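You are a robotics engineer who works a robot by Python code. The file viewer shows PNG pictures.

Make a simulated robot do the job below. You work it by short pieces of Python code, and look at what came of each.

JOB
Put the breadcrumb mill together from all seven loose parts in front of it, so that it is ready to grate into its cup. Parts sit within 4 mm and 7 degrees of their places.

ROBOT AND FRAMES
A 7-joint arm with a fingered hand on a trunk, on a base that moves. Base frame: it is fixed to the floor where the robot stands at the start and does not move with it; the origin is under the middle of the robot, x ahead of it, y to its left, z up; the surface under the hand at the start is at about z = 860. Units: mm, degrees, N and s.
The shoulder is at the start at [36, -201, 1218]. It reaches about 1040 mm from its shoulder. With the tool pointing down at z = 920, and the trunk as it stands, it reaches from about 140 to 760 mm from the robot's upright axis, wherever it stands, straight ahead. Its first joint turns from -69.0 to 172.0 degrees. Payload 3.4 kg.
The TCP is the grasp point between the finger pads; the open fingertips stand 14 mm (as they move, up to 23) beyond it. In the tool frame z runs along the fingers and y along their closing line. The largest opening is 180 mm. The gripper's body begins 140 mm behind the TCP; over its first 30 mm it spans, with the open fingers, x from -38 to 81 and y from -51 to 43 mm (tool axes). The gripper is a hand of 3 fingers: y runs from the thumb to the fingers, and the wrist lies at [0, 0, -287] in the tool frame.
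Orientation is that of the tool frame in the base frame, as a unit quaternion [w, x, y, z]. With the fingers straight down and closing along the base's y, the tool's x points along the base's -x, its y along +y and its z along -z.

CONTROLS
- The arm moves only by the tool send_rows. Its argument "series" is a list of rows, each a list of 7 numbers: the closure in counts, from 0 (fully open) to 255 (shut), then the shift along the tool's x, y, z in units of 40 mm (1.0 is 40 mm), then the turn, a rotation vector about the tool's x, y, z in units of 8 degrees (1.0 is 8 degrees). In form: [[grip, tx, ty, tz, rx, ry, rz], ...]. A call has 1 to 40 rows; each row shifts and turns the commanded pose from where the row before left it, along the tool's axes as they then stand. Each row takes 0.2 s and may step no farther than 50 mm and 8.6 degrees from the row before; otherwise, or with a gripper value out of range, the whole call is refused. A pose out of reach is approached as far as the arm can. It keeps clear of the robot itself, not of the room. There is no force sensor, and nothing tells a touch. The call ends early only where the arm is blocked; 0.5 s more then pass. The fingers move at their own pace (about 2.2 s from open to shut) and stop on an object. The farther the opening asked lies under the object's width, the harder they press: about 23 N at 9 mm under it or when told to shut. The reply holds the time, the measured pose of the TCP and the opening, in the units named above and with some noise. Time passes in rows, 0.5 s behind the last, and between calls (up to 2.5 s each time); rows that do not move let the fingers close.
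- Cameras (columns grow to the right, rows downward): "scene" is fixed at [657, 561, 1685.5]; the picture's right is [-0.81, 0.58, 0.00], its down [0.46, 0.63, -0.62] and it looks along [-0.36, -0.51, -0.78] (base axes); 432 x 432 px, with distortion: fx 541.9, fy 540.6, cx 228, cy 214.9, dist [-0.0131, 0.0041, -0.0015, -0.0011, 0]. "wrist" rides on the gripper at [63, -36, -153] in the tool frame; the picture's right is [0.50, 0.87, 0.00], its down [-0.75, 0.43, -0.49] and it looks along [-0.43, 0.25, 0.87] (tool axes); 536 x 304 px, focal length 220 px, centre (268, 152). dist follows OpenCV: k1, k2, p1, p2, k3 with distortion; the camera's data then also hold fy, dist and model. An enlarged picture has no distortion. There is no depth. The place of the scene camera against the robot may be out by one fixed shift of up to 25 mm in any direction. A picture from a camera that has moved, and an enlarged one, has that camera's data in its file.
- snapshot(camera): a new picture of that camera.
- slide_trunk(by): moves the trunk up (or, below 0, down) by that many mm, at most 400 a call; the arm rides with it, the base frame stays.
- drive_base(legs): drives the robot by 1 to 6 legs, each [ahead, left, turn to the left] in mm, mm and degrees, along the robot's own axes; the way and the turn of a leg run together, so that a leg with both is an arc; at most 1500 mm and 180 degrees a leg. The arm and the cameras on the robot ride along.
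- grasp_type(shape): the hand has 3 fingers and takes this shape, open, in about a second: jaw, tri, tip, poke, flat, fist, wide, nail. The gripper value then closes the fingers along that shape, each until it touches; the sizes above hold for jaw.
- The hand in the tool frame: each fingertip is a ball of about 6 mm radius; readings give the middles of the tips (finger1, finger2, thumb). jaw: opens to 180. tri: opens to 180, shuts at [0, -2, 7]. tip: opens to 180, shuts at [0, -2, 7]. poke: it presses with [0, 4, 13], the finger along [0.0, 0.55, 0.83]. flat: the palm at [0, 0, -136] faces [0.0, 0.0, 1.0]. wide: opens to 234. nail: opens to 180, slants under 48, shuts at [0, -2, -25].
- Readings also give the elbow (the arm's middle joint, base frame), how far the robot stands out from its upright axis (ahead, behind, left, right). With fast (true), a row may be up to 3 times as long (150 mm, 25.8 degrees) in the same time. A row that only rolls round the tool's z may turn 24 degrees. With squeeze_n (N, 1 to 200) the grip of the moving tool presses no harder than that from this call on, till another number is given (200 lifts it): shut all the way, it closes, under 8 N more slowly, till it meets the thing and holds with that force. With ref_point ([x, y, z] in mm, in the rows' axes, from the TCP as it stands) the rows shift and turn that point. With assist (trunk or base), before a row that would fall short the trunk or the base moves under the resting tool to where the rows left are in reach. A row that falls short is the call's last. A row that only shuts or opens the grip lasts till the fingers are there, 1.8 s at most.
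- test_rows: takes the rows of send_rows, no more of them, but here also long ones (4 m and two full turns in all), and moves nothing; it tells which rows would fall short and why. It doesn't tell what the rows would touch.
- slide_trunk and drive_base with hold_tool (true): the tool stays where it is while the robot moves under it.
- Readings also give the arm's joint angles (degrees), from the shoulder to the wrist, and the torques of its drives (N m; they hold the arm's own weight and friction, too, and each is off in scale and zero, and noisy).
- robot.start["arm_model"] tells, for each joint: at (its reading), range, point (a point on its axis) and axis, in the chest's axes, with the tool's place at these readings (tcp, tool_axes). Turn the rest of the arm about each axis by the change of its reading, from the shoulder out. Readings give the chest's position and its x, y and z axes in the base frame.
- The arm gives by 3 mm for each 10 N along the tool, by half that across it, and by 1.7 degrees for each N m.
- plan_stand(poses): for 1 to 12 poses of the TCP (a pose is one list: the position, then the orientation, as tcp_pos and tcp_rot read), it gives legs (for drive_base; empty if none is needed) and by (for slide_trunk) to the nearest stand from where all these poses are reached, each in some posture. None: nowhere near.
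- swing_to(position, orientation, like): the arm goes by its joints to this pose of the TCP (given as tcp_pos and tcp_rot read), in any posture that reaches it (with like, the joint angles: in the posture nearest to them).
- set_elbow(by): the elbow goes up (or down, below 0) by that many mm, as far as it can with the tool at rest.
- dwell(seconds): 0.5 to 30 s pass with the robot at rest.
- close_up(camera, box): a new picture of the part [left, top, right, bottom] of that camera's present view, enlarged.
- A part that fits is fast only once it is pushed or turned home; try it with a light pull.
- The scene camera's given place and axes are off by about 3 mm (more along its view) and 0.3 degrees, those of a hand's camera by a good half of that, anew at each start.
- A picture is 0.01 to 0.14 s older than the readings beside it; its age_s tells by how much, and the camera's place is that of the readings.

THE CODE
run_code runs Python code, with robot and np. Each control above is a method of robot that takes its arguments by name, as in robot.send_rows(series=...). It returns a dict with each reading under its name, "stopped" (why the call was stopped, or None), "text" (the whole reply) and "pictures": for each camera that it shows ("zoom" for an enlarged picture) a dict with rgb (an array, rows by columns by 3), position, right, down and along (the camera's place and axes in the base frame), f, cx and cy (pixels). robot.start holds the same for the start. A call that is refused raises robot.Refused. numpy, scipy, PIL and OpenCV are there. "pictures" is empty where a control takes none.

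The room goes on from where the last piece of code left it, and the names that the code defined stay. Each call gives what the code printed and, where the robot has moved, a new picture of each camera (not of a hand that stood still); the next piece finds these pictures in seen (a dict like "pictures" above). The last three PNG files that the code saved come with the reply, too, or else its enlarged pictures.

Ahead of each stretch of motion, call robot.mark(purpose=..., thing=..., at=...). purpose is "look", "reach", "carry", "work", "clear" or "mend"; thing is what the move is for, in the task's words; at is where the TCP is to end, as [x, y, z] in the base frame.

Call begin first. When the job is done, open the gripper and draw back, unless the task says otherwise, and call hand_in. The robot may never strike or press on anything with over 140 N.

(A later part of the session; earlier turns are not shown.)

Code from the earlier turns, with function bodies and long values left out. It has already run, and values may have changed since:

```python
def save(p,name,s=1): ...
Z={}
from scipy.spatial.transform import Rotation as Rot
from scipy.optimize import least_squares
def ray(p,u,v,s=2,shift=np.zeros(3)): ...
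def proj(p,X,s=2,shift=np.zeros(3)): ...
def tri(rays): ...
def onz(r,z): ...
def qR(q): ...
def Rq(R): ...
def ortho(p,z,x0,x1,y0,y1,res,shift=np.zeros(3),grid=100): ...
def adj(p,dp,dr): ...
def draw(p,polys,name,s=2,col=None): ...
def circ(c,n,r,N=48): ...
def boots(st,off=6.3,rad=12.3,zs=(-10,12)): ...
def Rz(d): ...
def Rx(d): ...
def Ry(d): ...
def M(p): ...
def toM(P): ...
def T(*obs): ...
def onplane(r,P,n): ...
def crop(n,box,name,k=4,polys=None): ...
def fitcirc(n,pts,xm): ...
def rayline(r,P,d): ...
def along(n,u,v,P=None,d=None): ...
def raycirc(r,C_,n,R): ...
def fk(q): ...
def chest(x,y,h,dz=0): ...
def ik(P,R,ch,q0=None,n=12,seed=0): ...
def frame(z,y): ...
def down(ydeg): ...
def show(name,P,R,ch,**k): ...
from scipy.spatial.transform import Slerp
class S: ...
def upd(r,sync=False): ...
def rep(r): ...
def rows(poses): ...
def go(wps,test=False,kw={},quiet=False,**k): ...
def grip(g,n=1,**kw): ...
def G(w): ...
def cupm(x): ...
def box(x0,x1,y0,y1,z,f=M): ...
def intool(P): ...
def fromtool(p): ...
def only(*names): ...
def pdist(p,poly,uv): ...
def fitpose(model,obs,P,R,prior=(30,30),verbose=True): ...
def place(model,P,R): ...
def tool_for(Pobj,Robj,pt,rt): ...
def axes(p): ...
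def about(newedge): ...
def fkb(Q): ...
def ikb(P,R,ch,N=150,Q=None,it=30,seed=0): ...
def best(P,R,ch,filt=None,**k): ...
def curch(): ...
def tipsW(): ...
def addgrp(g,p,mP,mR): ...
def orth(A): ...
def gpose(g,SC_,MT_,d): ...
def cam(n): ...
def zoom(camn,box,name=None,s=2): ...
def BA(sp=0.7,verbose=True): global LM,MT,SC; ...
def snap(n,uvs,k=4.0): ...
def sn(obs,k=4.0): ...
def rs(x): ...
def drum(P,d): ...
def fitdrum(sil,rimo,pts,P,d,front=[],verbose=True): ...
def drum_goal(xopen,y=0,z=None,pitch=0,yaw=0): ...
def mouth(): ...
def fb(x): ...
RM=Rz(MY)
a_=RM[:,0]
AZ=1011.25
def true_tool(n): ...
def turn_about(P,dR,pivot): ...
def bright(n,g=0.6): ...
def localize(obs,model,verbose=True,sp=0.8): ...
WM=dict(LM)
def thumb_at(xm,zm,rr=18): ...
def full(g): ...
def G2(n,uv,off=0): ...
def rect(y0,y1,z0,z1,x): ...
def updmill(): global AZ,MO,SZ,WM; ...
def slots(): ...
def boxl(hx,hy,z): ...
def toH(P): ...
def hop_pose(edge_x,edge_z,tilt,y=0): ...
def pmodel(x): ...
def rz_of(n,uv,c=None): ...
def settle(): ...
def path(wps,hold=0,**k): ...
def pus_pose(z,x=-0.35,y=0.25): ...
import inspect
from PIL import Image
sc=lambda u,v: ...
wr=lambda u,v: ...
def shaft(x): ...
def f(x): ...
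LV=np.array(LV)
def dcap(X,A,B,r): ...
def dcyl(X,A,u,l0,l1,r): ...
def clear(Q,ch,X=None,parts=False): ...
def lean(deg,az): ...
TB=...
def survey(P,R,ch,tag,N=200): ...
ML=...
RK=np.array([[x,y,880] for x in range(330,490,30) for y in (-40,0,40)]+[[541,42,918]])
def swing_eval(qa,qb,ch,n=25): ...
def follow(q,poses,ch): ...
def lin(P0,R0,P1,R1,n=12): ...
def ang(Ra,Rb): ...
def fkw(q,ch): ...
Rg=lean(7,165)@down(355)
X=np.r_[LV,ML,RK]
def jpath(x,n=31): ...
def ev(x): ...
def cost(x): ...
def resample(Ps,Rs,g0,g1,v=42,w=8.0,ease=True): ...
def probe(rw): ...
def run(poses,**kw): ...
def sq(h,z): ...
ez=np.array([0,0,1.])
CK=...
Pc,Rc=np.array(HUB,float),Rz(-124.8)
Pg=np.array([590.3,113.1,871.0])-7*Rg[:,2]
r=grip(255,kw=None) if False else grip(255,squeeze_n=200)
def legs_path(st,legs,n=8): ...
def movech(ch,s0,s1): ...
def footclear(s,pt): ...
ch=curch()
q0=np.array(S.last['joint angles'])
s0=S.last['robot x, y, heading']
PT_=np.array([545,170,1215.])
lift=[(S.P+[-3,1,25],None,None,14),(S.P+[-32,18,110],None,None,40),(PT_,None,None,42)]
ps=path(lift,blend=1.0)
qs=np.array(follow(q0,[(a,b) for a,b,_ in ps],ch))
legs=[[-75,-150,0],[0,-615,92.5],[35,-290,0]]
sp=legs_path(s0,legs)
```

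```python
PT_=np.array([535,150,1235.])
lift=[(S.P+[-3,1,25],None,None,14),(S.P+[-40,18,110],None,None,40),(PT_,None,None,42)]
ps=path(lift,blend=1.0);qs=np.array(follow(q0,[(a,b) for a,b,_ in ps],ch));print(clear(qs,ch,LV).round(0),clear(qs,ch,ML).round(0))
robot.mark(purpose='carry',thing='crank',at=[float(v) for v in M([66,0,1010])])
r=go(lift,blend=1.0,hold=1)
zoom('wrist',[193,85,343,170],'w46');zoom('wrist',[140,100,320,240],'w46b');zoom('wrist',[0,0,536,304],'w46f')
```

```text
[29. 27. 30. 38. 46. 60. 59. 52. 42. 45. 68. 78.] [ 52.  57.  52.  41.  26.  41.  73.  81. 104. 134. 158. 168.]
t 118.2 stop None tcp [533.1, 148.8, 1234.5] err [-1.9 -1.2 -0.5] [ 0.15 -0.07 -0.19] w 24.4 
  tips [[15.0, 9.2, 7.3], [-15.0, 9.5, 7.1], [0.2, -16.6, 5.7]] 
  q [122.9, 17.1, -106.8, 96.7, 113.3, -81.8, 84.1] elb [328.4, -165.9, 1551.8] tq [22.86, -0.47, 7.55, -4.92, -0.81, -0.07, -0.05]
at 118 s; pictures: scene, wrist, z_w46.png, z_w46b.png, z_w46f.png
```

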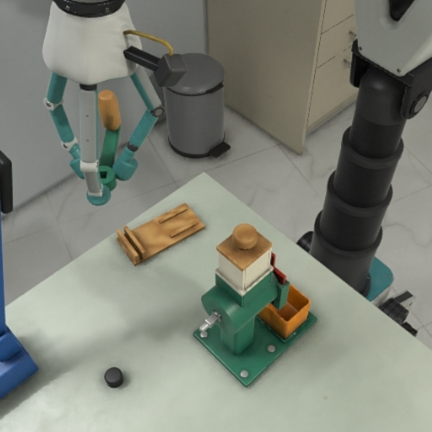

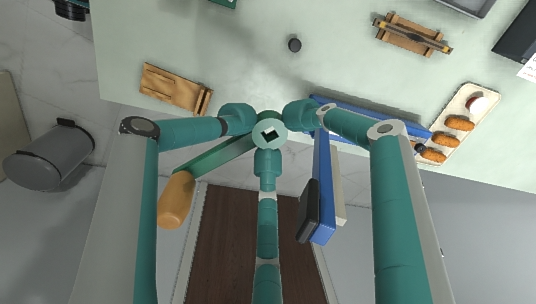

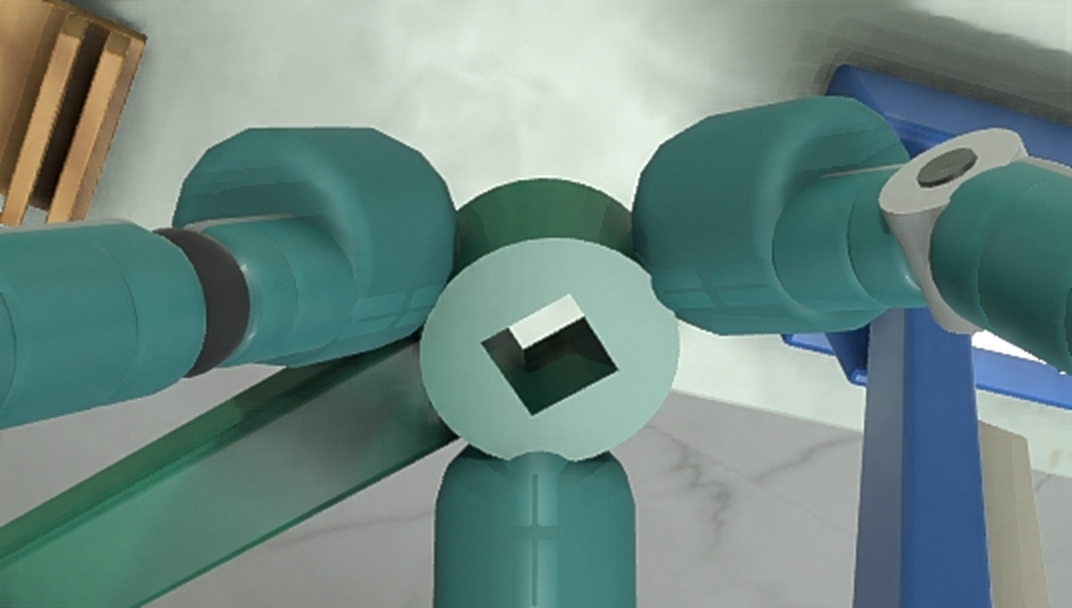

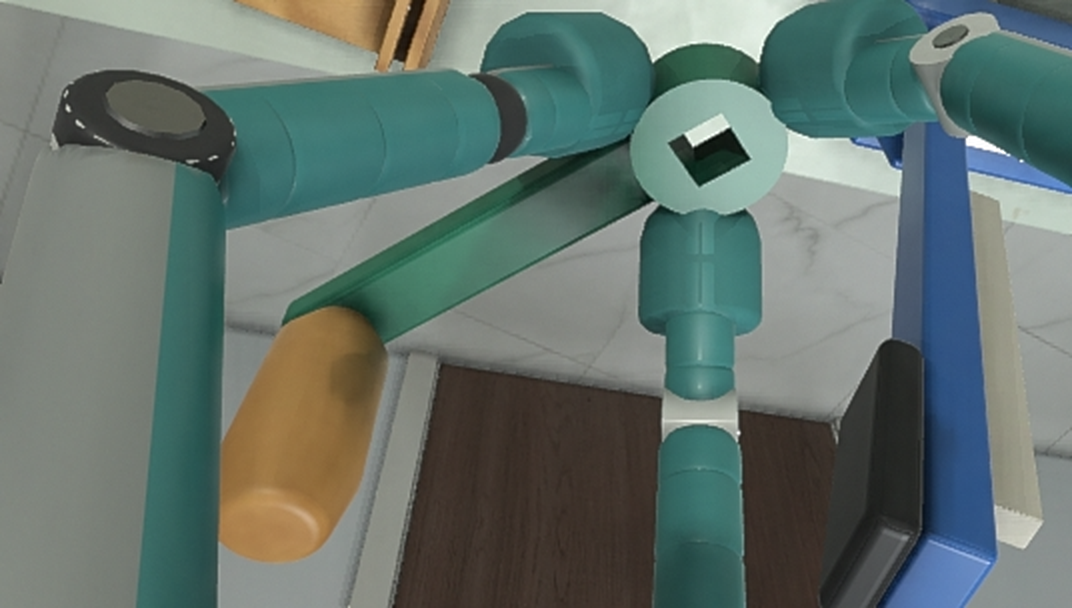

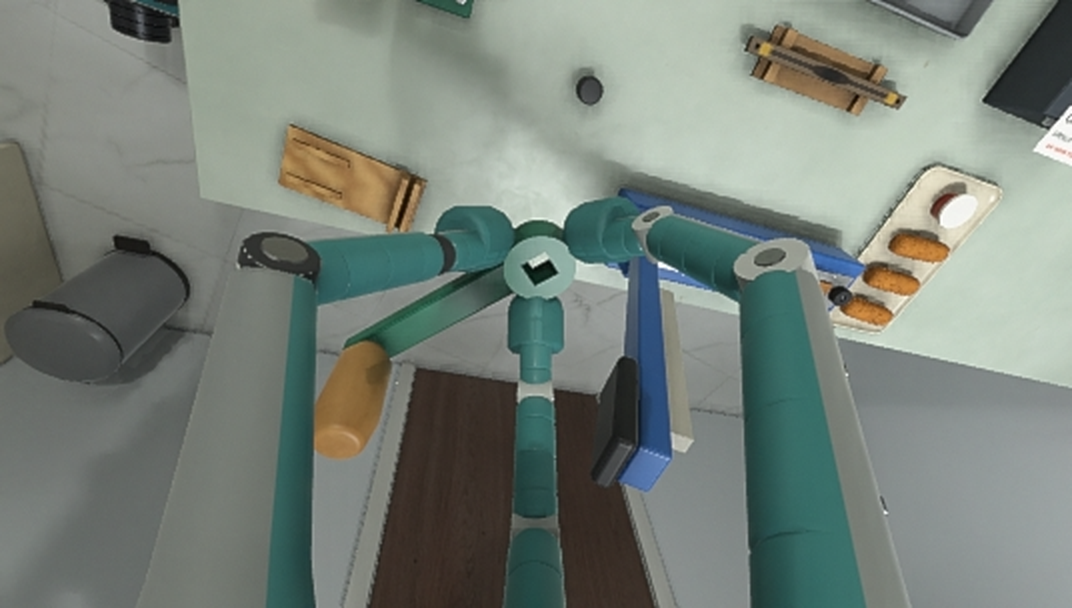

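```python
LV=np.r_[LV,[[627+(1245-z)*.315+48,66+(1245-z)*.038+5+dy,z+10] for z in np.arange(950,1230,20) for dy in (-10,10)]]
X=np.r_[LV,ML,RK[:-1]];OB=np.r_[LV,TB,ML]
CK['kn']=np.array([[86,0,43.]])
P0=S.mP+(np.array([590.3,113.6,874.8])-[588.6,114.4,876.4]);R0=Rz(-124.8)
obs=[('w46','top',[(421,345),(440,285),(490,250),(555,237),(620,254),(679,345),(660,410),(600,455),(470,440),(432,392)]),
('w46','bot',[(465,203),(500,184),(545,178),(590,186),(625,208)]),
('w46b','kn',[(275,520)])]
uvs=[(480,343),(570,293),(619,369),(533,416)]
pr=proj(cam('w46'),CK['hole'][:4]@R0.T+P0,2)
for uv in uvs: obs.append(('w46','h%d'%np.linalg.norm(pr-uv,axis=1).argmin(),[uv]))
Pk,Rk=fitpose(CK,obs,P0,R0,prior=(3,3))
Pt,Rt=true_tool('w46');print(Pt-S.mP)
ptK=Rt.T@(Pk-Pt);rtK=Rt.T@Rk;print(ptK,Rk[:,2],np.degrees(np.arctan2(Rk[1,0],Rk[0,0])))
draw(cam('w46'),place(CK,Pk,Rk),'o1.png');draw(cam('w46f'),[x[None] for x in LV]+place(CK,Pk,Rk),'o2.png')
for uv in [(415,370),(595,395),(740,415),(200,335)]: print(onz(ray(cam('w46f'),*uv),0).round(0))
RKi=np.stack([[0,0,-1.],np.cross(a_,[0,0,-1.]),a_],1)
Pi,Ri=tool_for(M([66,0,AZ-.4]),RKi,ptK,rtK);print(Pi,Ri)
ch=curch();s0=S.last['robot x, y, heading'];q0=np.array(S.last['joint angles'])
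for B in [(560,-355,98),(620,-345,98),(680,-335,98),(620,-345,90),(680,-335,106)]:
    c2=movech(ch,s0,B);print(B);survey(Pi,Ri,c2,' ins');survey([612,195,878],lean(7,90)@down(250),c2,' cap')
```

```text
dx [ 0.78  0.9   0.8   3.24 -3.03  1.39] res [-0.1  0.4  0.1  0.1  0.  -0.1  0.2  0.3  0.1 -0.3  0.4  0.4  0.1 -0.  -0.4 -0.1  0.1 -0.1 -0.2 -0.2 -0.   0.1 -0.   0.  -0.2] sd [0.29 0.36 0.85 0.87 1.09 0.74]
[ 0.71 -0.49 -0.05]
[0.76 1.6  0.94] [-0.05 -0.06  1.  ] -123.37869545786424
[  673. -1048.     0.]
[1452. -920.    0.]
[2201. -795.    0.]
[  -94. -1149.     0.]
[ 483.45  265.03 1008.54] [[-0.01 -0.05 -1.  ]
 [-0.48  0.88 -0.04]
 [ 0.88  0.48 -0.04]]
(560, -355, 98)
 ins 1 [  75.   35. -130.   69.   38.   62.   95.] m 17.0 d 59.0 [ 914.   32. 1250.]
 ins -1 [ 39.  31. -39.  71. 132. -65. -27.] m 32.0 d 52.0 [ 909.  -51. 1106.]
 cap 1 [  97.   25. -135.   76.  -64.   56.   65.] m 12.0 d 35.0 [ 853.   68. 1371.]
 cap -1 [ 103.   22. -138.   97.  108.  -49.  -91.] m 9.0 d 36.0 [ 832.   69. 1410.]
(620, -345, 98)
 ins 1 [  75.   30. -129.   72.   42.   56.   92.] m 18.0 d 60.0 [ 948.   52. 1247.]
 ins -1 [ 41.  28. -44.  73. 133. -58. -27.] m 31.0 d 67.0 [ 949.  -32. 1104.]
 cap 1 [  97.   17. -137.   74.  -60.   55.   69.] m 10.0 d 42.0 [ 862.   87. 1374.]
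 cap -1 [ 103.   13. -138.   95.  112.  -47.  -88.] m 9.0 d 33.0 [ 838.   85. 1415.]
(680, -335, 98)
 ins 1 [  70.   28. -118.   71.   35.   49.   95.] m 29.0 d 59.0 [ 987.   58. 1216.]
 ins -1 [ 42.  24. -47.  74. 130. -53. -25.] m 34.0 d 66.0 [ 979.  -14. 1099.]
 cap 1 [  91.   13. -126.   69.  -68.   61.   75.] m 21.0 d 44.0 [ 892.  100. 1342.]
 cap -1 [ 103.    5. -137.   91.  116.  -47.  -86.] m 10.0 d 32.0 [ 843.   93. 1414.]
(620, -345, 90)
 ins 1 [  75.   19. -130.   63.   40.   60.   97.] m 17.0 d 58.0 [ 929.   28. 1235.]
 ins -1 [ 46.  18. -47.  64. 130. -63. -27.] m 34.0 d 58.0 [ 923.  -44. 1108.]
 cap 1 [  94.    8. -134.   67.  -59.   58.   65.] m 13.0 d 31.0 [ 859.   60. 1358.]
 cap -1 [ 102.    2. -137.   87.  119.  -48.  -95.] m 10.0 d 38.0 [ 821.   57. 1412.]
(680, -335, 106)
 ins 1 [  68.   39. -114.   79.   36.   45.   91.] m 33.0 d 59.0 [1003.   79. 1220.]
 ins -1 [ 37.  34. -44.  81. 134. -48. -26.] m 30.0 d 70.0 [1000.    4. 1102.]
 cap 1 [  94.   23. -129.   76.  -69.   58.   79.] m 18.0 d 54.0 [ 895.  127. 1355.]
 cap -1 [  86.   29. -112.   98.   89.  -67.  -75.] m 35.0 d 34.0 [ 930.  121. 1314.]
at 118 s; pictures: o1.png, o2.png
```

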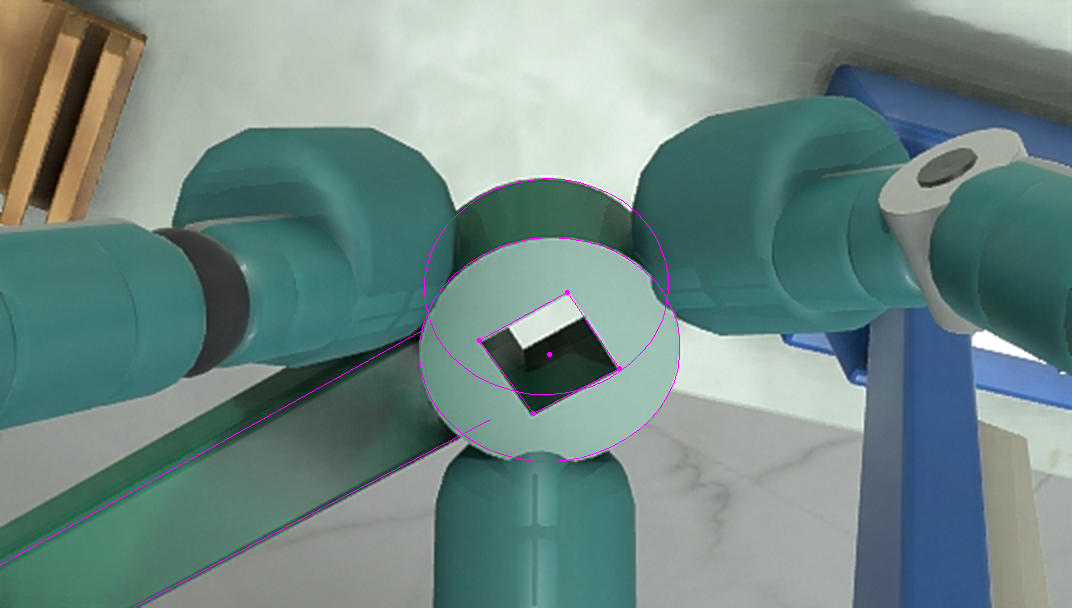

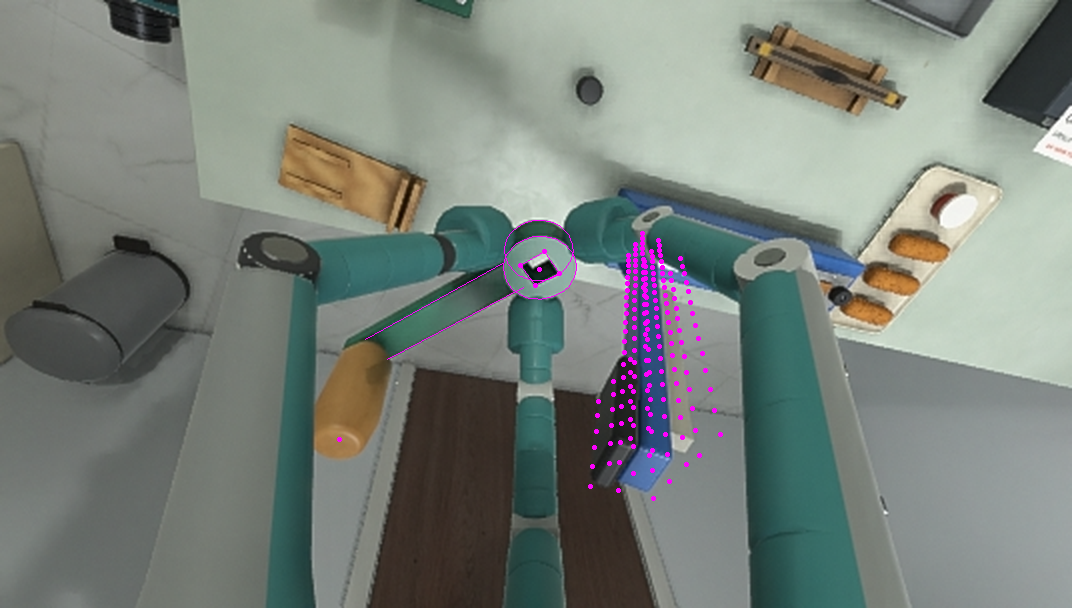

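```python
zoom('scene',[55,85,165,215],'s46')
draw(cam('s46'),place(CK,Pk,Rk),'o1.png')
crop('w43',(240,130,660,500),'c_w43',k=2)
Image.fromarray(Z['w44']['rgb']).resize((1072,608),Image.LANCZOS).save('o2.png')
Image.fromarray(Z['s_crank']['rgb']).resize((864,864),Image.LANCZOS).save('o3.png');only('o1.png','o2.png','o3.png')
```

```text
at 118 s; pictures: o1.png, o2.png, o3.png
```

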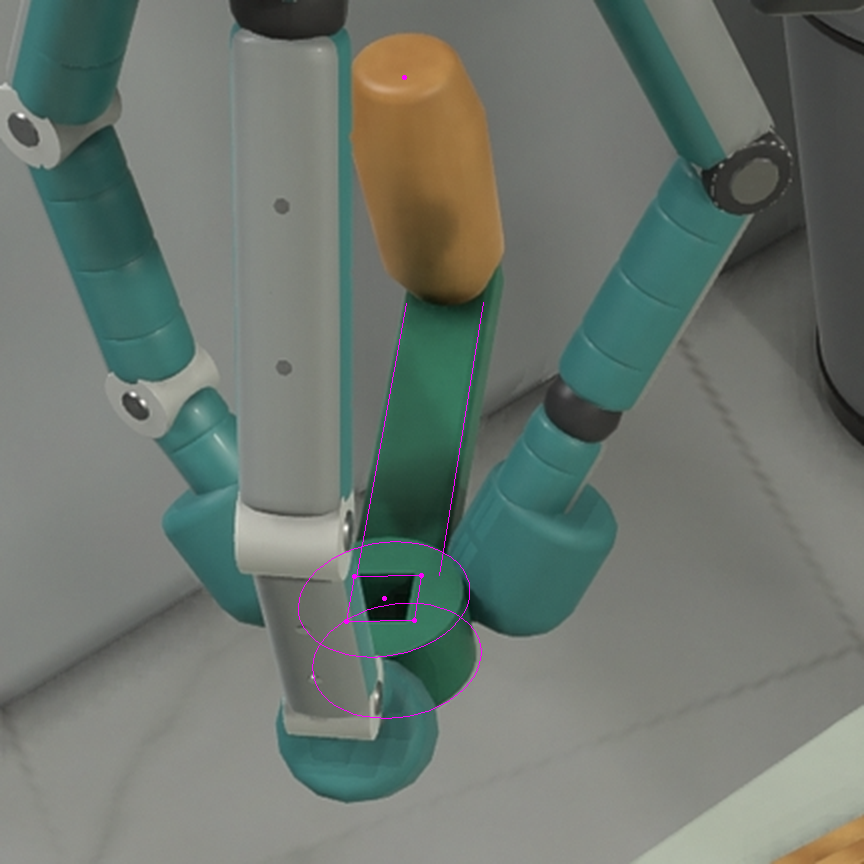

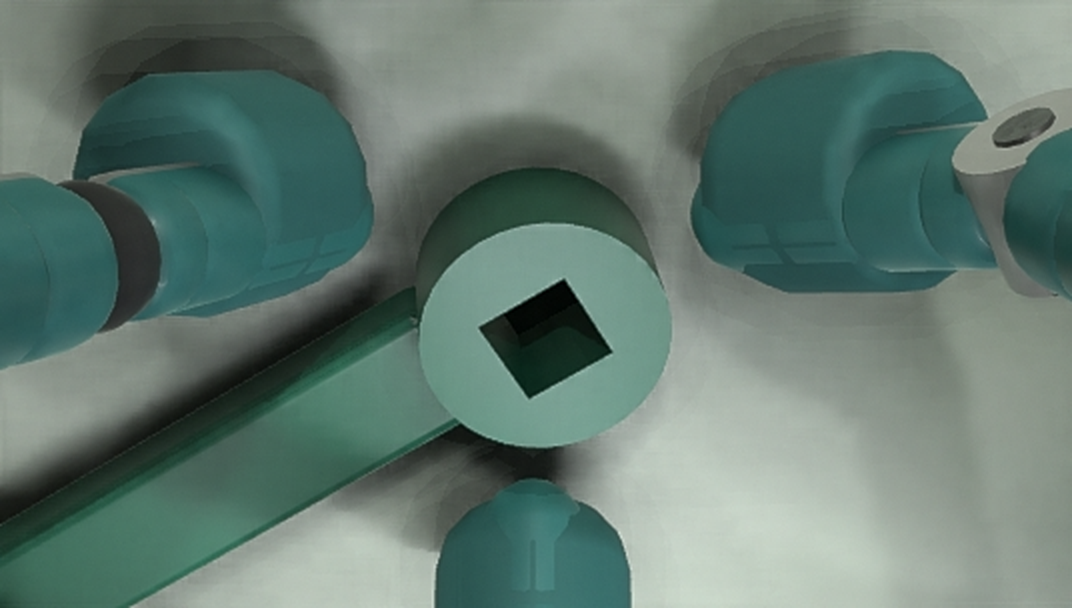

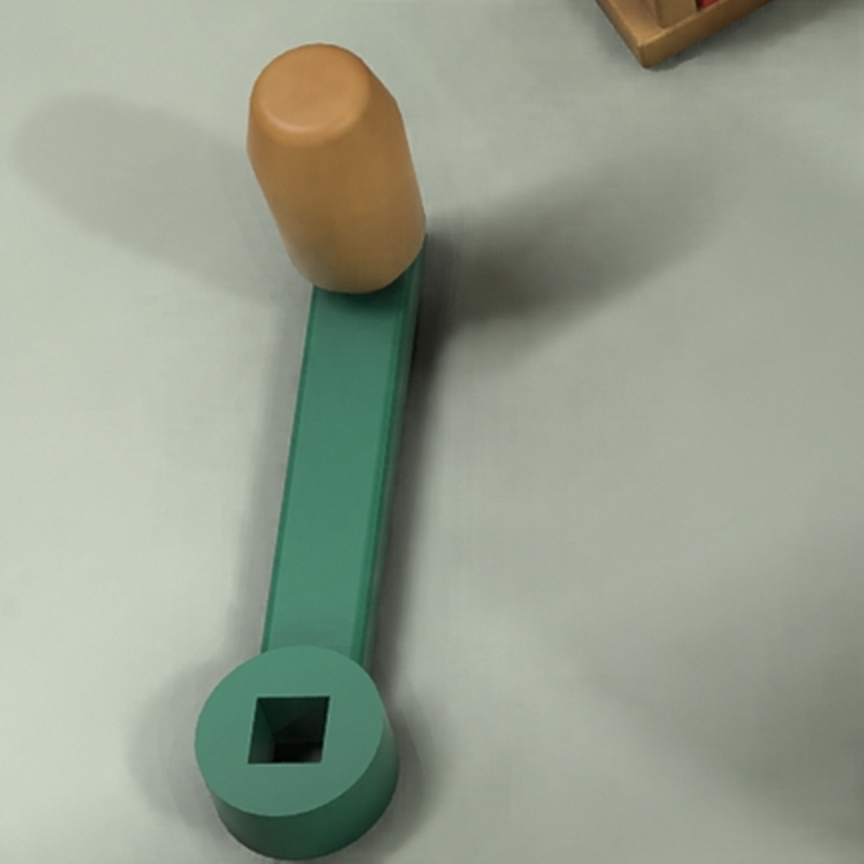

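```python
def ckmodel(m):
    Rr,H,h,L,ky,kz=m
    d=dict(top=circ(np.zeros(3),ez,Rr),bot=circ(np.array([0,0,-H]),ez,Rr),hole=sq(h,0),kn=np.array([[L,ky,kz]]),hc=np.zeros((1,3)),aL=np.array([[12,7,-6],[86,7,-6.]]),aR=np.array([[12,-7,-6],[86,-7,-6.]]))
    for i in range(4): d['h%d'%i]=d['hole'][i:i+1]
    return d
def holeobs(n,uvs,P,R):
    pr=proj(cam(n),CK['hole'][:4]@R.T+P,2);return [(n,'h%d'%np.linalg.norm(pr-uv,axis=1).argmin(),[uv]) for uv in uvs]
oT=holeobs('s_crank',[(257,698),(330,696),(322,762),(247,764)],Pc,Rc)+[('s_crank','top',[(195,745),(305,645),(285,816)]),('s_crank','bot',[(292,860),(360,838),(398,765)]),('s_crank','kn',[(310,92)])]
oT+=holeobs('w44',[(478,327),(565,278),(613,352),(529,399)],Pc,Rc)+[('w44','top',[(419,335),(550,223),(671,330),(540,447)]),('w44','bot',[(540,167),(480,181),(600,185)])]
oT+=holeobs('w43h',[(386,328),(504,259),(570,366),(451,433)],Pc,Rc)+[('w43h','top',[(305,350),(485,180),(649,330),(460,500)]),('w43h','bot',[(460,113),(350,155),(570,160)]),('w43','kn',[(307,462)])]
oH=[o for o in obs if o[1]!='kn']+[('w46b','kn',[(276,521)]),('s46','kn',[(403,68)]),('s46','top',[(390,537),(463,585)]),('s46','bot',[(474,650),(440,705)])]+holeobs('s46',[(414,574),(407,621)],Pk,Rk)
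cams={o[0]:cam(o[0]) for o in oT+oH};gi={'w44':0,'w43h':1,'w43':1,'w46':2,'w46b':2}
def resid(model,obs,P,R,off):
    out=[]
    for n,k,uvs in obs:
        c=cams[n];W=model[k]@R.T+P-(off[gi[n]] if n in gi else 0)
        for uv in uvs:
            if len(W)==1: out+=list((proj(c,W[0],2)-uv)*((W[0]-c['position'])@c['along'])/(2*c['f'])*(0.5 if k=='kn' else 1))
            else: out.append(pdist(c,W,uv))
    return out
def f(x):
    m=ckmodel(x[:6]);off=x[16:25].reshape(3,3)
    return np.r_[np.array(resid(m,oT,Pc+x[6:9],Rz(x[9])@Rc,off)+resid(m,oH,Pk+x[10:13],Rot.from_rotvec(np.radians(x[13:16])).as_matrix()@Rk,off))/.12,x[16:25]/.8,(Pc[2]+x[8]-x[1]-860.6)/.6]
s=least_squares(f,np.r_[14,14,5.5,86,0,43,np.zeros(19)],loss='soft_l1');x=s.x
print(x.round(2),'\n',(s.fun*.12).round(1),'\n',np.sqrt(np.diag(np.linalg.inv(s.jac.T@s.jac))).round(2))
CK=ckmodel(x[:6]);Pk2=Pk+x[10:13];Rk2=Rot.from_rotvec(np.radians(x[13:16])).as_matrix()@Rk
print(Rk2[:,2],np.degrees(np.arctan2(Rk2[1,0],Rk2[0,0])))
ptK=Rt.T@(Pk2-x[22:25]-Pt);rtK=Rt.T@Rk2;print(ptK,rtK.round(3))
```

```text
[14.01 15.07  5.49 86.77  0.19 40.95 -0.11  0.22  0.5   0.32  0.89 -0.64  0.39 -2.59  0.79 -0.65  0.32  0.05  0.36 -0.42  0.27 -0.05  0.6  -0.3
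  1.05] 
 [-0.  -0.1  0.  -0.  -0.1  0.1  0.1 -0.  -0.1  0.1  0.1 -0.1  0.  -0.3  0.1  0.  -0.   0.  -0.1 -0.   0.   0.  -0.   0.   0.   0.  -0.1  0.   0.
 -0.  -0.2 -0.1  0.   0.  -0.  -0.1 -0.1  0.  -0.1 -0.   0.1  0.  -0.1  0.  -0.  -0.4  0.1  0.1 -0.   0.5  0.1 -0.1 -0.1 -0.   0.2  0.1 -0.2 -0.4
  0.3  0.3  0.1  0.  -0.1  0.  -0.1 -0.1 -0.1  0.  -0.   0.  -0.1 -0.3  0.1 -0.1  0.2  0.1  0.1 -0.1  0.   0.1 -0.1 -0.  -0.   0.   0.   0.1 -0.1
  0.  -0.   0.1 -0.   0.2 -0.1] 
 [0.05 0.15 0.03 0.66 0.56 0.95 0.08 0.31 0.55 0.28 0.26 0.79 0.86 0.42 0.49 0.37 0.22 0.29 0.57 0.23 0.26 0.53 0.37 0.72 0.81]
[-0.04 -0.01  1.  ] -123.98611402772642
[0.46 1.84 1.64] [[-0.88 -0.48 -0.03]
 [-0.48  0.87  0.08]
 [-0.01  0.09 -1.  ]]
at 118 s; pictures: none, as the robot has not moved
```

```python
Pi,Ri=tool_for(M([112,0,AZ-.4]),RKi,ptK,rtK)
for legs in ([[-70,-150,0],[0,-625,94.5],[25,-310,0]],):
    sp=legs_path(s0,legs);B=sp[-1];print(B.round(0),min(footclear(s_,(275,-43)) for s_ in sp[8:]))
    print([int(clear(q0,movech(ch,s0,s_),X)[0]) for s_ in sp])
    c2=movech(ch,s0,B);P,R=fkw(q0,c2);print(P.round(0))
    Rm=Slerp([0,1],Rot.from_matrix([R,Ri]))(.5).as_matrix();Pm=M([140,10,1120])
    ps=lin(P,R,Pm,Rm,8)+lin(Pm,Rm,Pi,Ri,8)
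    qs=follow(q0,ps,c2);print(ang(R,Ri))
    for q in qs:
        if q is not None: print(q.round(0),clear(q,c2,OB).round(0),(fkb(q[None])[2][0,3]@c2[1].T+c2[0]).round(0))
        else: print('fail')
    Q,m,pts=ikb(Pi,Ri,c2,N=200);k=np.where(Q[:,5]<0)[0];k=k[np.argsort(Q[k,2])]
    for i in k[::4]: print(' alt',Q[i].round(0),clear(Q[i],c2,OB).round(0),pts[i,3].round(0))
```

```text
[ 650. -326.  100.] 70.23453767669078
[87, 91, 98, 102, 100, 102, 108, 114, 133, 129, 140, 161, 178, 179, 181, 197, 176, 161, 155, 157, 155, 147, 125, 103]
[ 544.  237. 1236.]
94.94345396745291
[ 121.   22. -107.  101.  110.  -76.   83.] [94.] [ 907.   65. 1537.]
[ 120.   26. -107.  105.  107.  -70.   82.] [87.] [ 936.   67. 1522.]
[ 117.   31. -107.  109.  104.  -64.   80.] [85.] [ 964.   67. 1503.]
[ 114.   35. -108.  111.  100.  -58.   78.] [87.] [ 990.   66. 1482.]
[ 111.   39. -108.  113.   98.  -51.   75.] [93.] [1013.   63. 1460.]
[ 108.   42. -107.  113.   96.  -45.   70.] [99.] [1033.   59. 1436.]
[ 104.   45. -107.  113.   97.  -39.   64.] [97.] [1049.   55. 1413.]
[  99.   48. -105.  112.  100.  -34.   56.] [97.] [1061.   50. 1389.]
[  94.   50. -103.  111.  104.  -29.   47.] [89.] [1070.   46. 1364.]
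[ 87.  51. -98. 109. 111. -27.  34.] [90.] [1076.   41. 1336.]
[ 79.  51. -91. 106. 120. -27.  20.] [100.] [1079.   35. 1301.]
[ 69.  50. -82. 101. 129. -30.   5.] [102.] [1077.   27. 1262.]
[ 60.  48. -73.  96. 137. -35.  -8.] [102.] [1068.   19. 1223.]
[ 53.  45. -65.  89. 142. -41. -20.] [103.] [1054.   11. 1188.]
[ 48.  41. -59.  81. 147. -48. -29.] [91.] [1034.    5. 1157.]
[ 44.  36. -54.  73. 149. -56. -37.] [50.] [1007.    2. 1131.]
 alt [  86.   22. -147.   56. -122.  -74.  -80.] [37.] [ 912.  107. 1299.]
 alt [  82.   27. -133.   58. -135.  -68.  -76.] [35.] [ 942.   98. 1283.]
 alt [  72.   34. -108.   62. -159.  -60.  -66.] [35.] [ 984.   74. 1243.]
 alt [  70.   35. -103.   63. -164.  -59.  -64.] [36.] [ 990.   68. 1234.]
 alt [  70.   35. -103.   63. -164.  -59.  -64.] [36.] [ 990.   68. 1234.]
 alt [ 53.  38. -69.  70. 164. -55. -46.] [44.] [1011.   25. 1166.]
 alt [ 31.  26. -27.  77. 122. -66. -23.] [43.] [ 964.  -44. 1064.]
 alt [ 27.  19. -16.  78. 112. -73. -19.] [34.] [ 931.  -60. 1041.]
 alt [ 25.   7.   0.  79.  96. -85. -16.] [25.] [ 863.  -78. 1020.]
 alt [  29.  -11.   25.   78.   72. -105.  -18.] [-32.] [ 754.  -74. 1036.]
 alt [  36.  -19.   40.   77.   58. -115.  -23.] [-49.] [ 704.  -57. 1067.]
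 alt [  86.   -9.  147.   56.  -57. -107.  -80.] [27.] [ 741.   97. 1299.]
at 118 s; pictures: none, as the robot has not moved
```

```python
legs=[[-75,-150,0],[0,-630,94.5],[18,-305,0]]
print(legs_path(s0,legs)[-1])
robot.mark(purpose='carry',thing='crank',at=[float(v) for v in M([66,0,1010])])
r=robot.drive_base(legs=legs);upd(r,True);rep(r);print(r['text'])
zoom('wrist',[193,85,343,170],'w47');zoom('wrist',[0,0,536,304],'w47f')
```

```text
[ 644.75 -336.7   100.  ]
t 125.9 stop None tcp [544.2, 209.2, 1235.0] err [0. 0. 0.] [0. 0. 0.] w 24.6 
  tips [[14.6, 9.7, 6.0], [-15.0, 9.5, 7.1], [0.2, -16.6, 5.7]] 
  q [123.6, 17.0, -107.6, 96.7, 113.9, -81.2, 83.8] elb [870.5, 21.5, 1554.4] tq [22.2, -0.83, 7.77, -5.18, -0.81, -0.06, -0.05]
time: 125.9
tcp_pos: [544.2, 209.2, 1235.0]
tcp_rot: [0.01, 0.016, 0.998, 0.06]
width: 24.6
shape: jaw
fingertips: [[14.6, 9.7, 6.0], [-15.0, 9.5, 7.1], [0.2, -16.6, 5.7]]
joint angles: [123.6, 17.0, -107.6, 96.7, 113.9, -81.2, 83.8]
joint torques: [22.2, -0.83, 7.77, -5.18, -0.81, -0.06, -0.05]
elbow: [870.5, 21.5, 1554.4]
trunk travel left (down, up): [-461.0, 82.0]
robot x, y, heading: [643.2, -360.1, 98.6]
stands out: [620.0, 272.0, 268.0, 361.0]
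chest position: [644.2, -354.1, 1355.1]
chest axes: [[-0.1526, 0.9883, -0.0067], [-0.9883, -0.1526, 0.003], [0.0019, 0.0071, 1.0]]
cut short: leg 2
at 126 s; pictures: scene, wrist, z_w47.png, z_w47f.png
```

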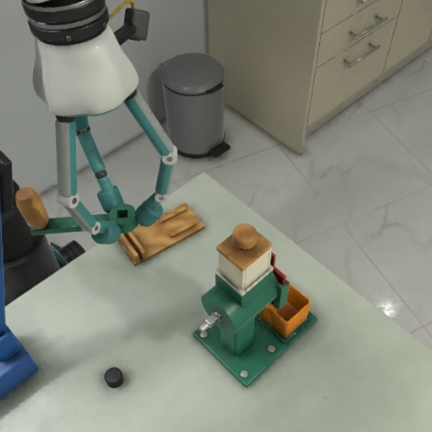

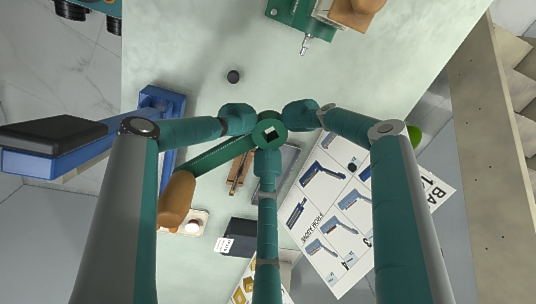

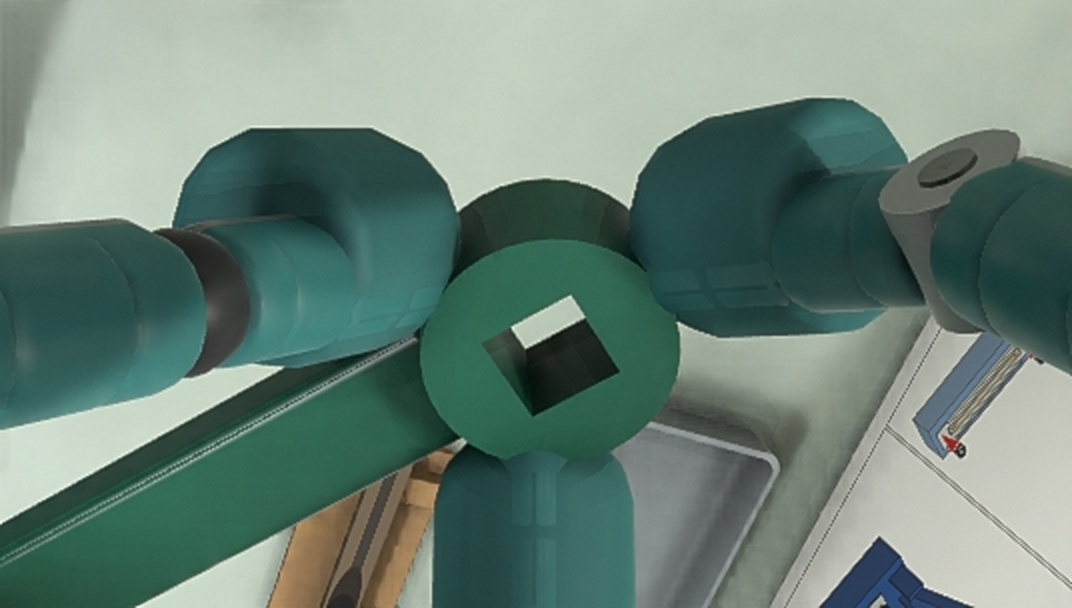

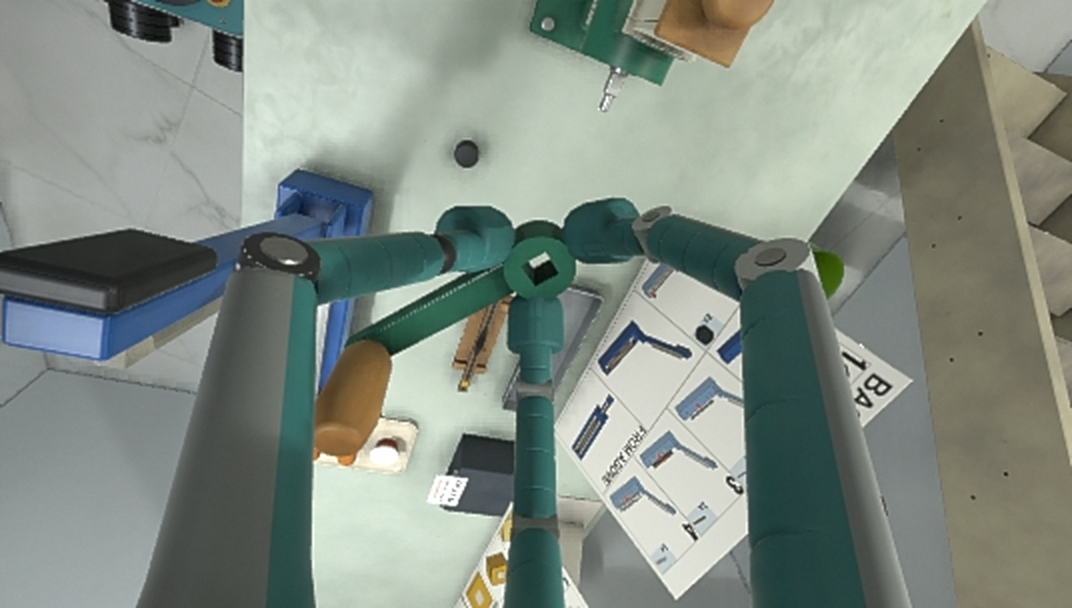

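```python
zoom('scene',[180,215,320,390],'s47');zoom('wrist',[255,0,395,80],'w47m')
SH=shaft([0,-.3,-.5,10,66.8,80.3])
lm=[np.atleast_2d(WM[k]) for k in ('bolt1','bolt2','bolt3','bolt4','so1','so2','so3','so4')]+list(SH.values())+[circ(M([48.1,0,AZ]),a_,34)]
draw(cam('s47'),lm,'o1.png');draw(cam('w47m'),lm,'o2.png')
ch=curch();q0=np.array(S.last['joint angles'])
Pi,Ri=tool_for(M([112,0,AZ-.4]),RKi,ptK,rtK)
wps=[(M([140,5,1120]),Slerp([0,1],Rot.from_matrix([S.R,Ri]))(.55).as_matrix(),None),(Pi,Ri,None)]
ps=go(wps,test=True,blend=2,v=35,w=7)
qs=follow(q0,[(a,b) for a,b,_ in ps],ch)
for q in qs[::2]+qs[-1:]: print(q.round(0),clear(q,ch,OB,parts=True).round(0))
```

```text
16 every row is in reach
fingertips at the last pose, as now bent (base frame): [[524.0, 272.0, 1027.0], [522.0, 286.0, 1000.0], [524.0, 257.0, 1001.0]]
[ 123.   18. -108.   97.  113.  -79.   83.] [[228. 231. 230. 248. 258. 288. 149. 177. 158. 152.  85.]]
[ 119.   28. -108.  105.  107.  -67.   80.] [[179. 192. 186. 229. 256. 297. 124. 144. 152. 156.  68.]]
[ 113.   37. -108.  109.  101.  -54.   73.] [[132. 156. 141. 217. 252. 302. 109. 112. 148. 161.  73.]]
[ 104.   44. -106.  109.  101.  -42.   60.] [[ 99. 140. 112. 205. 247. 305. 116.  92. 137. 177.  90.]]
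[ 92.  48. -99. 105. 111. -33.  39.] [[ 95. 134. 108. 198. 242. 303. 125.  95. 127. 175. 109.]]
[ 75.  48. -85.  97. 128. -33.  10.] [[112. 139. 124. 187. 232. 292. 133. 100. 120. 154. 118.]]
[ 58.  43. -68.  84. 142. -43. -17.] [[154. 149. 150. 155. 202. 247. 138. 101. 120. 130. 124.]]
[ 49.  33. -57.  65. 149. -60. -36.] [[147.  66. 133.  86. 148. 184.  72. 104. 121.  85. 100.]]
[ 49.  31. -55.  61. 150. -63. -38.] [[131.  49. 122.  74. 138. 177.  59.  97. 118.  76.  91.]]
at 126 s; pictures: scene, wrist, z_w47m.png, o1.png, o2.png
```

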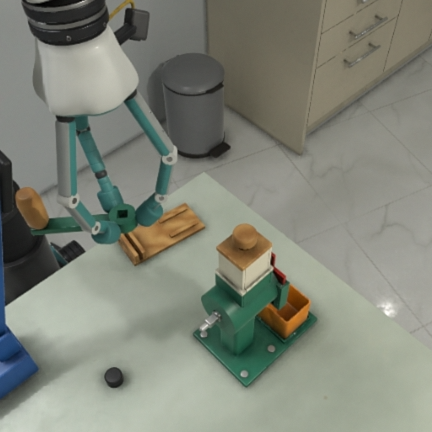

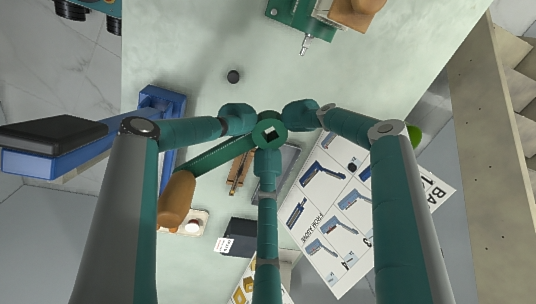

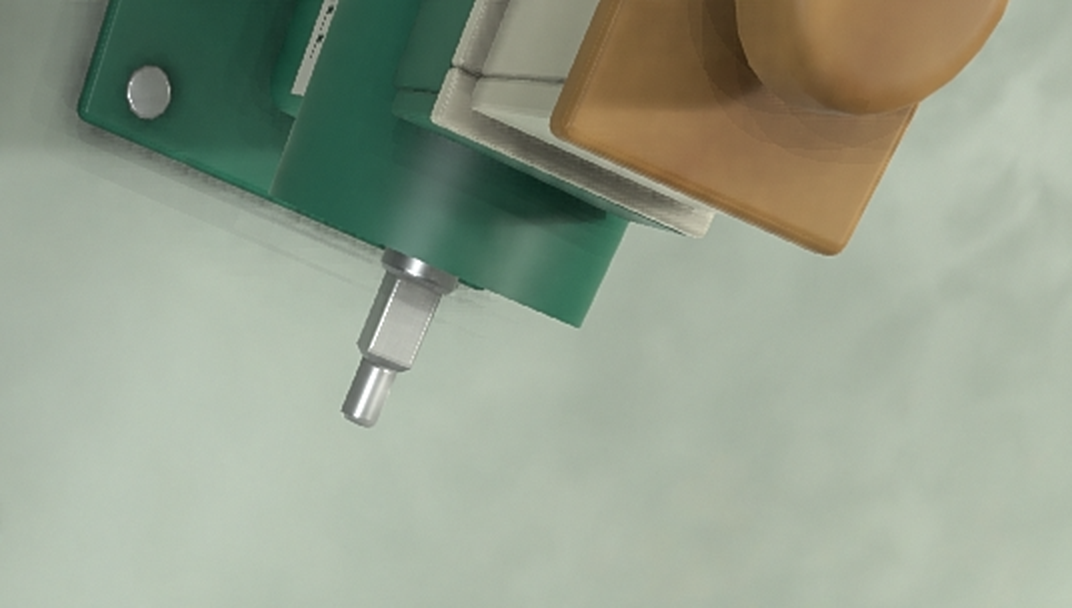

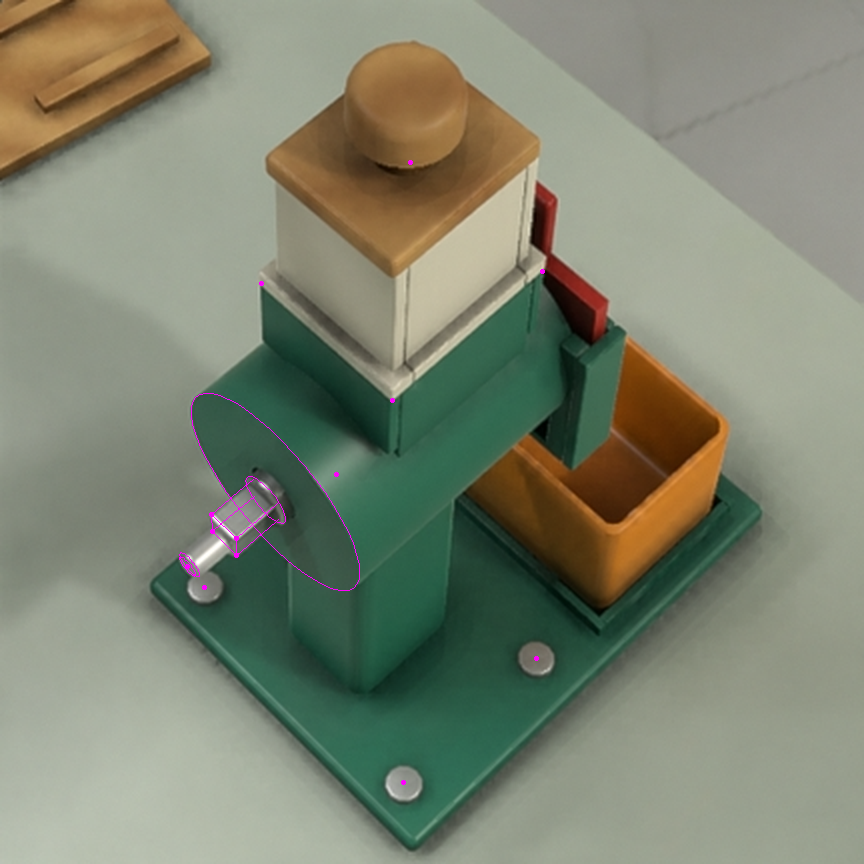

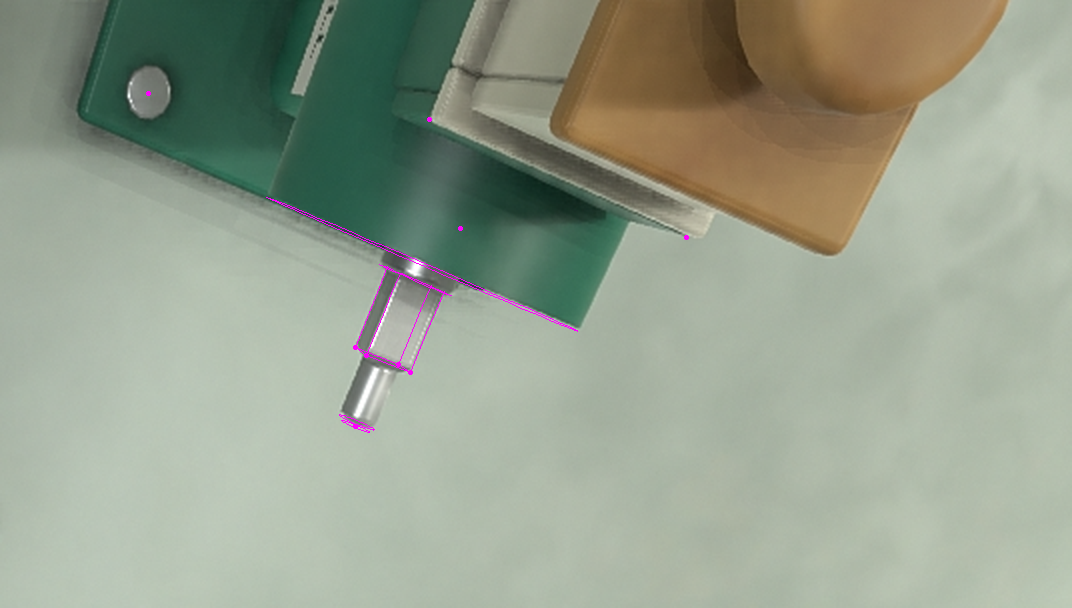

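```python
r=go(wps,blend=2,v=35,w=7,hold=2)
print(clear(np.array(r['joint angles']),curch(),OB,parts=True).round(0))
zoom('wrist',[193,65,343,170],'w48');zoom('wrist',[140,40,400,240],'w48b')
u=proj(cam('s_all'),M([95,0,1005]),1);zoom('scene',[int(u[0])-40,int(u[1])-40,int(u[0])+40,int(u[1])+40],'s48')
Pt,Rt=true_tool('w48');Pk,Rk=Pt+Rt@ptK,Rt@rtK;print(toM(Pk),(RM.T@Rk).round(3))
draw(cam('w48'),place(CK,Pk,Rk)+lm,'o1.png');draw(cam('w48b'),place(CK,Pk,Rk)+lm,'o2.png');draw(cam('s48'),place(CK,Pk,Rk)+lm,'o3.png')
```

```text
t 130.6 stop None tcp [529.6, 271.6, 1009.3] err [-0.   0.2  0.7] [ 0.13 -0.35  0.23] w 24.6 
  tips [[14.6, 9.7, 6.0], [-13.4, 8.8, 6.6], [0.2, -16.6, 5.7]] 
  q [45.1, 30.2, -47.9, 64.2, 142.2, -63.7, -34.2] elb [968.1, -27.4, 1126.4] tq [22.93, 3.03, 6.43, 5.73, 0.95, -0.19, 0.09]
[[139.  57. 118.  70. 128. 164.  63. 102. 119.  79.  95.]]
[ 112.51    0.08 1010.75] [[ 0.01 -0.    1.  ]
 [ 0.    1.    0.  ]
 [-1.    0.    0.01]]
at 131 s; pictures: scene, wrist, o1.png, o2.png, o3.png
```

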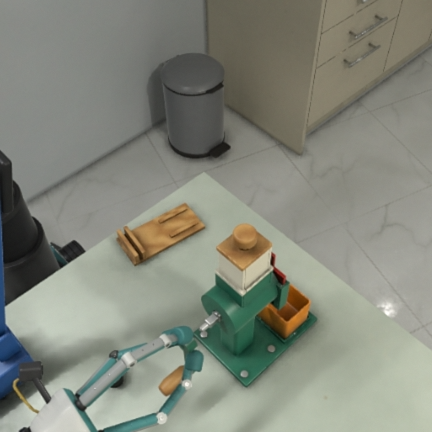

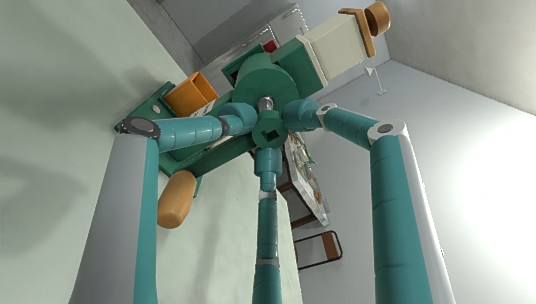

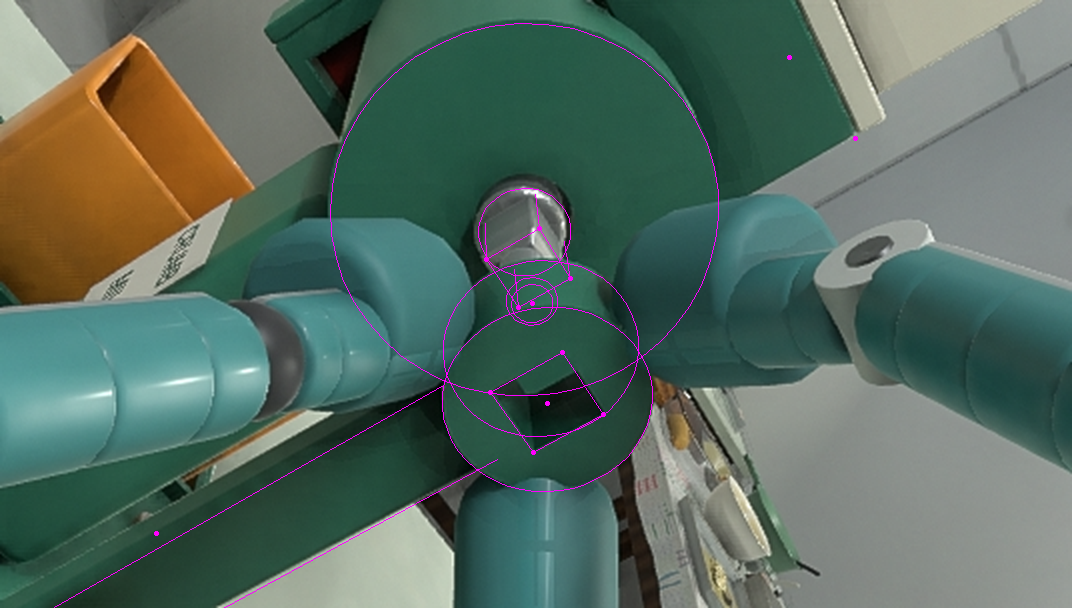

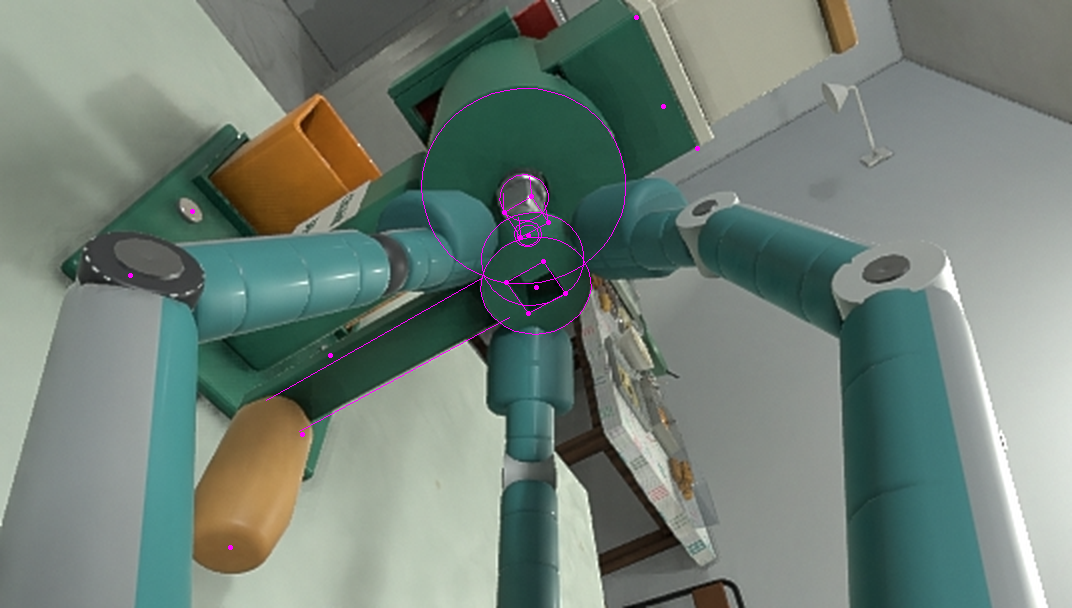

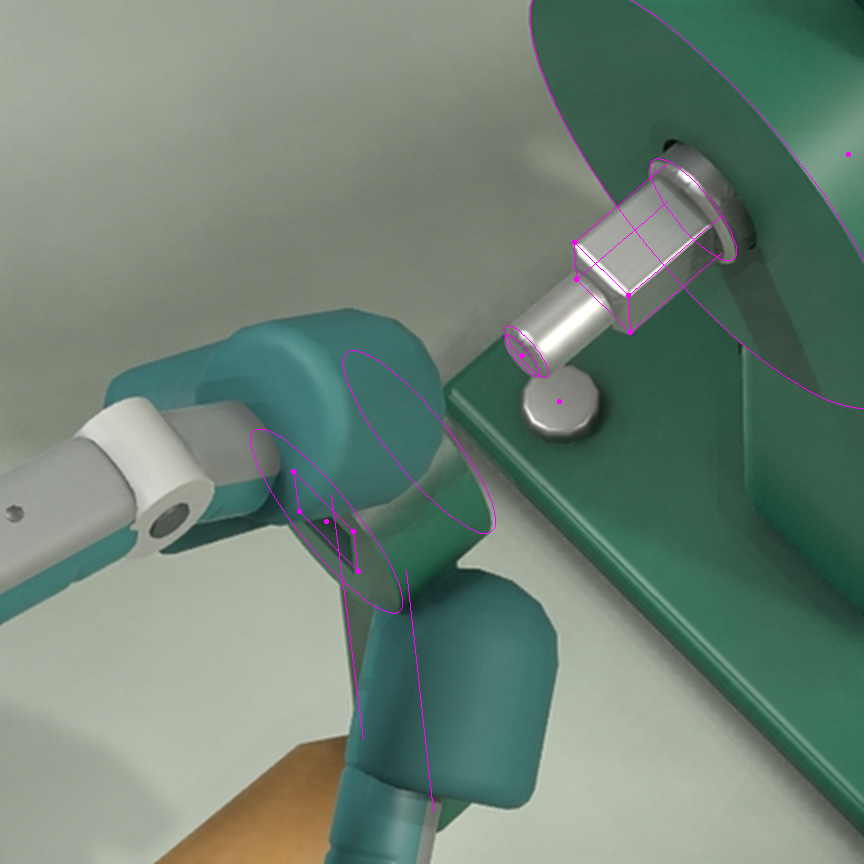

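```python
zoom('wrist',[223,90,313,150],'w48c');zoom('wrist',[195,85,245,120],'w48l')
for n in ('w48c','w48'): Image.fromarray(bright(n,.55)['rgb']).resize((Z[n]['rgb'].shape[1]*2,Z[n]['rgb'].shape[0]*2),Image.LANCZOS).save('b_'+n+'.png')
only('z_w48l.png','b_w48c.png','b_w48.png')
```

```text
at 131 s; pictures: z_w48l.png, b_w48c.png, b_w48.png
```

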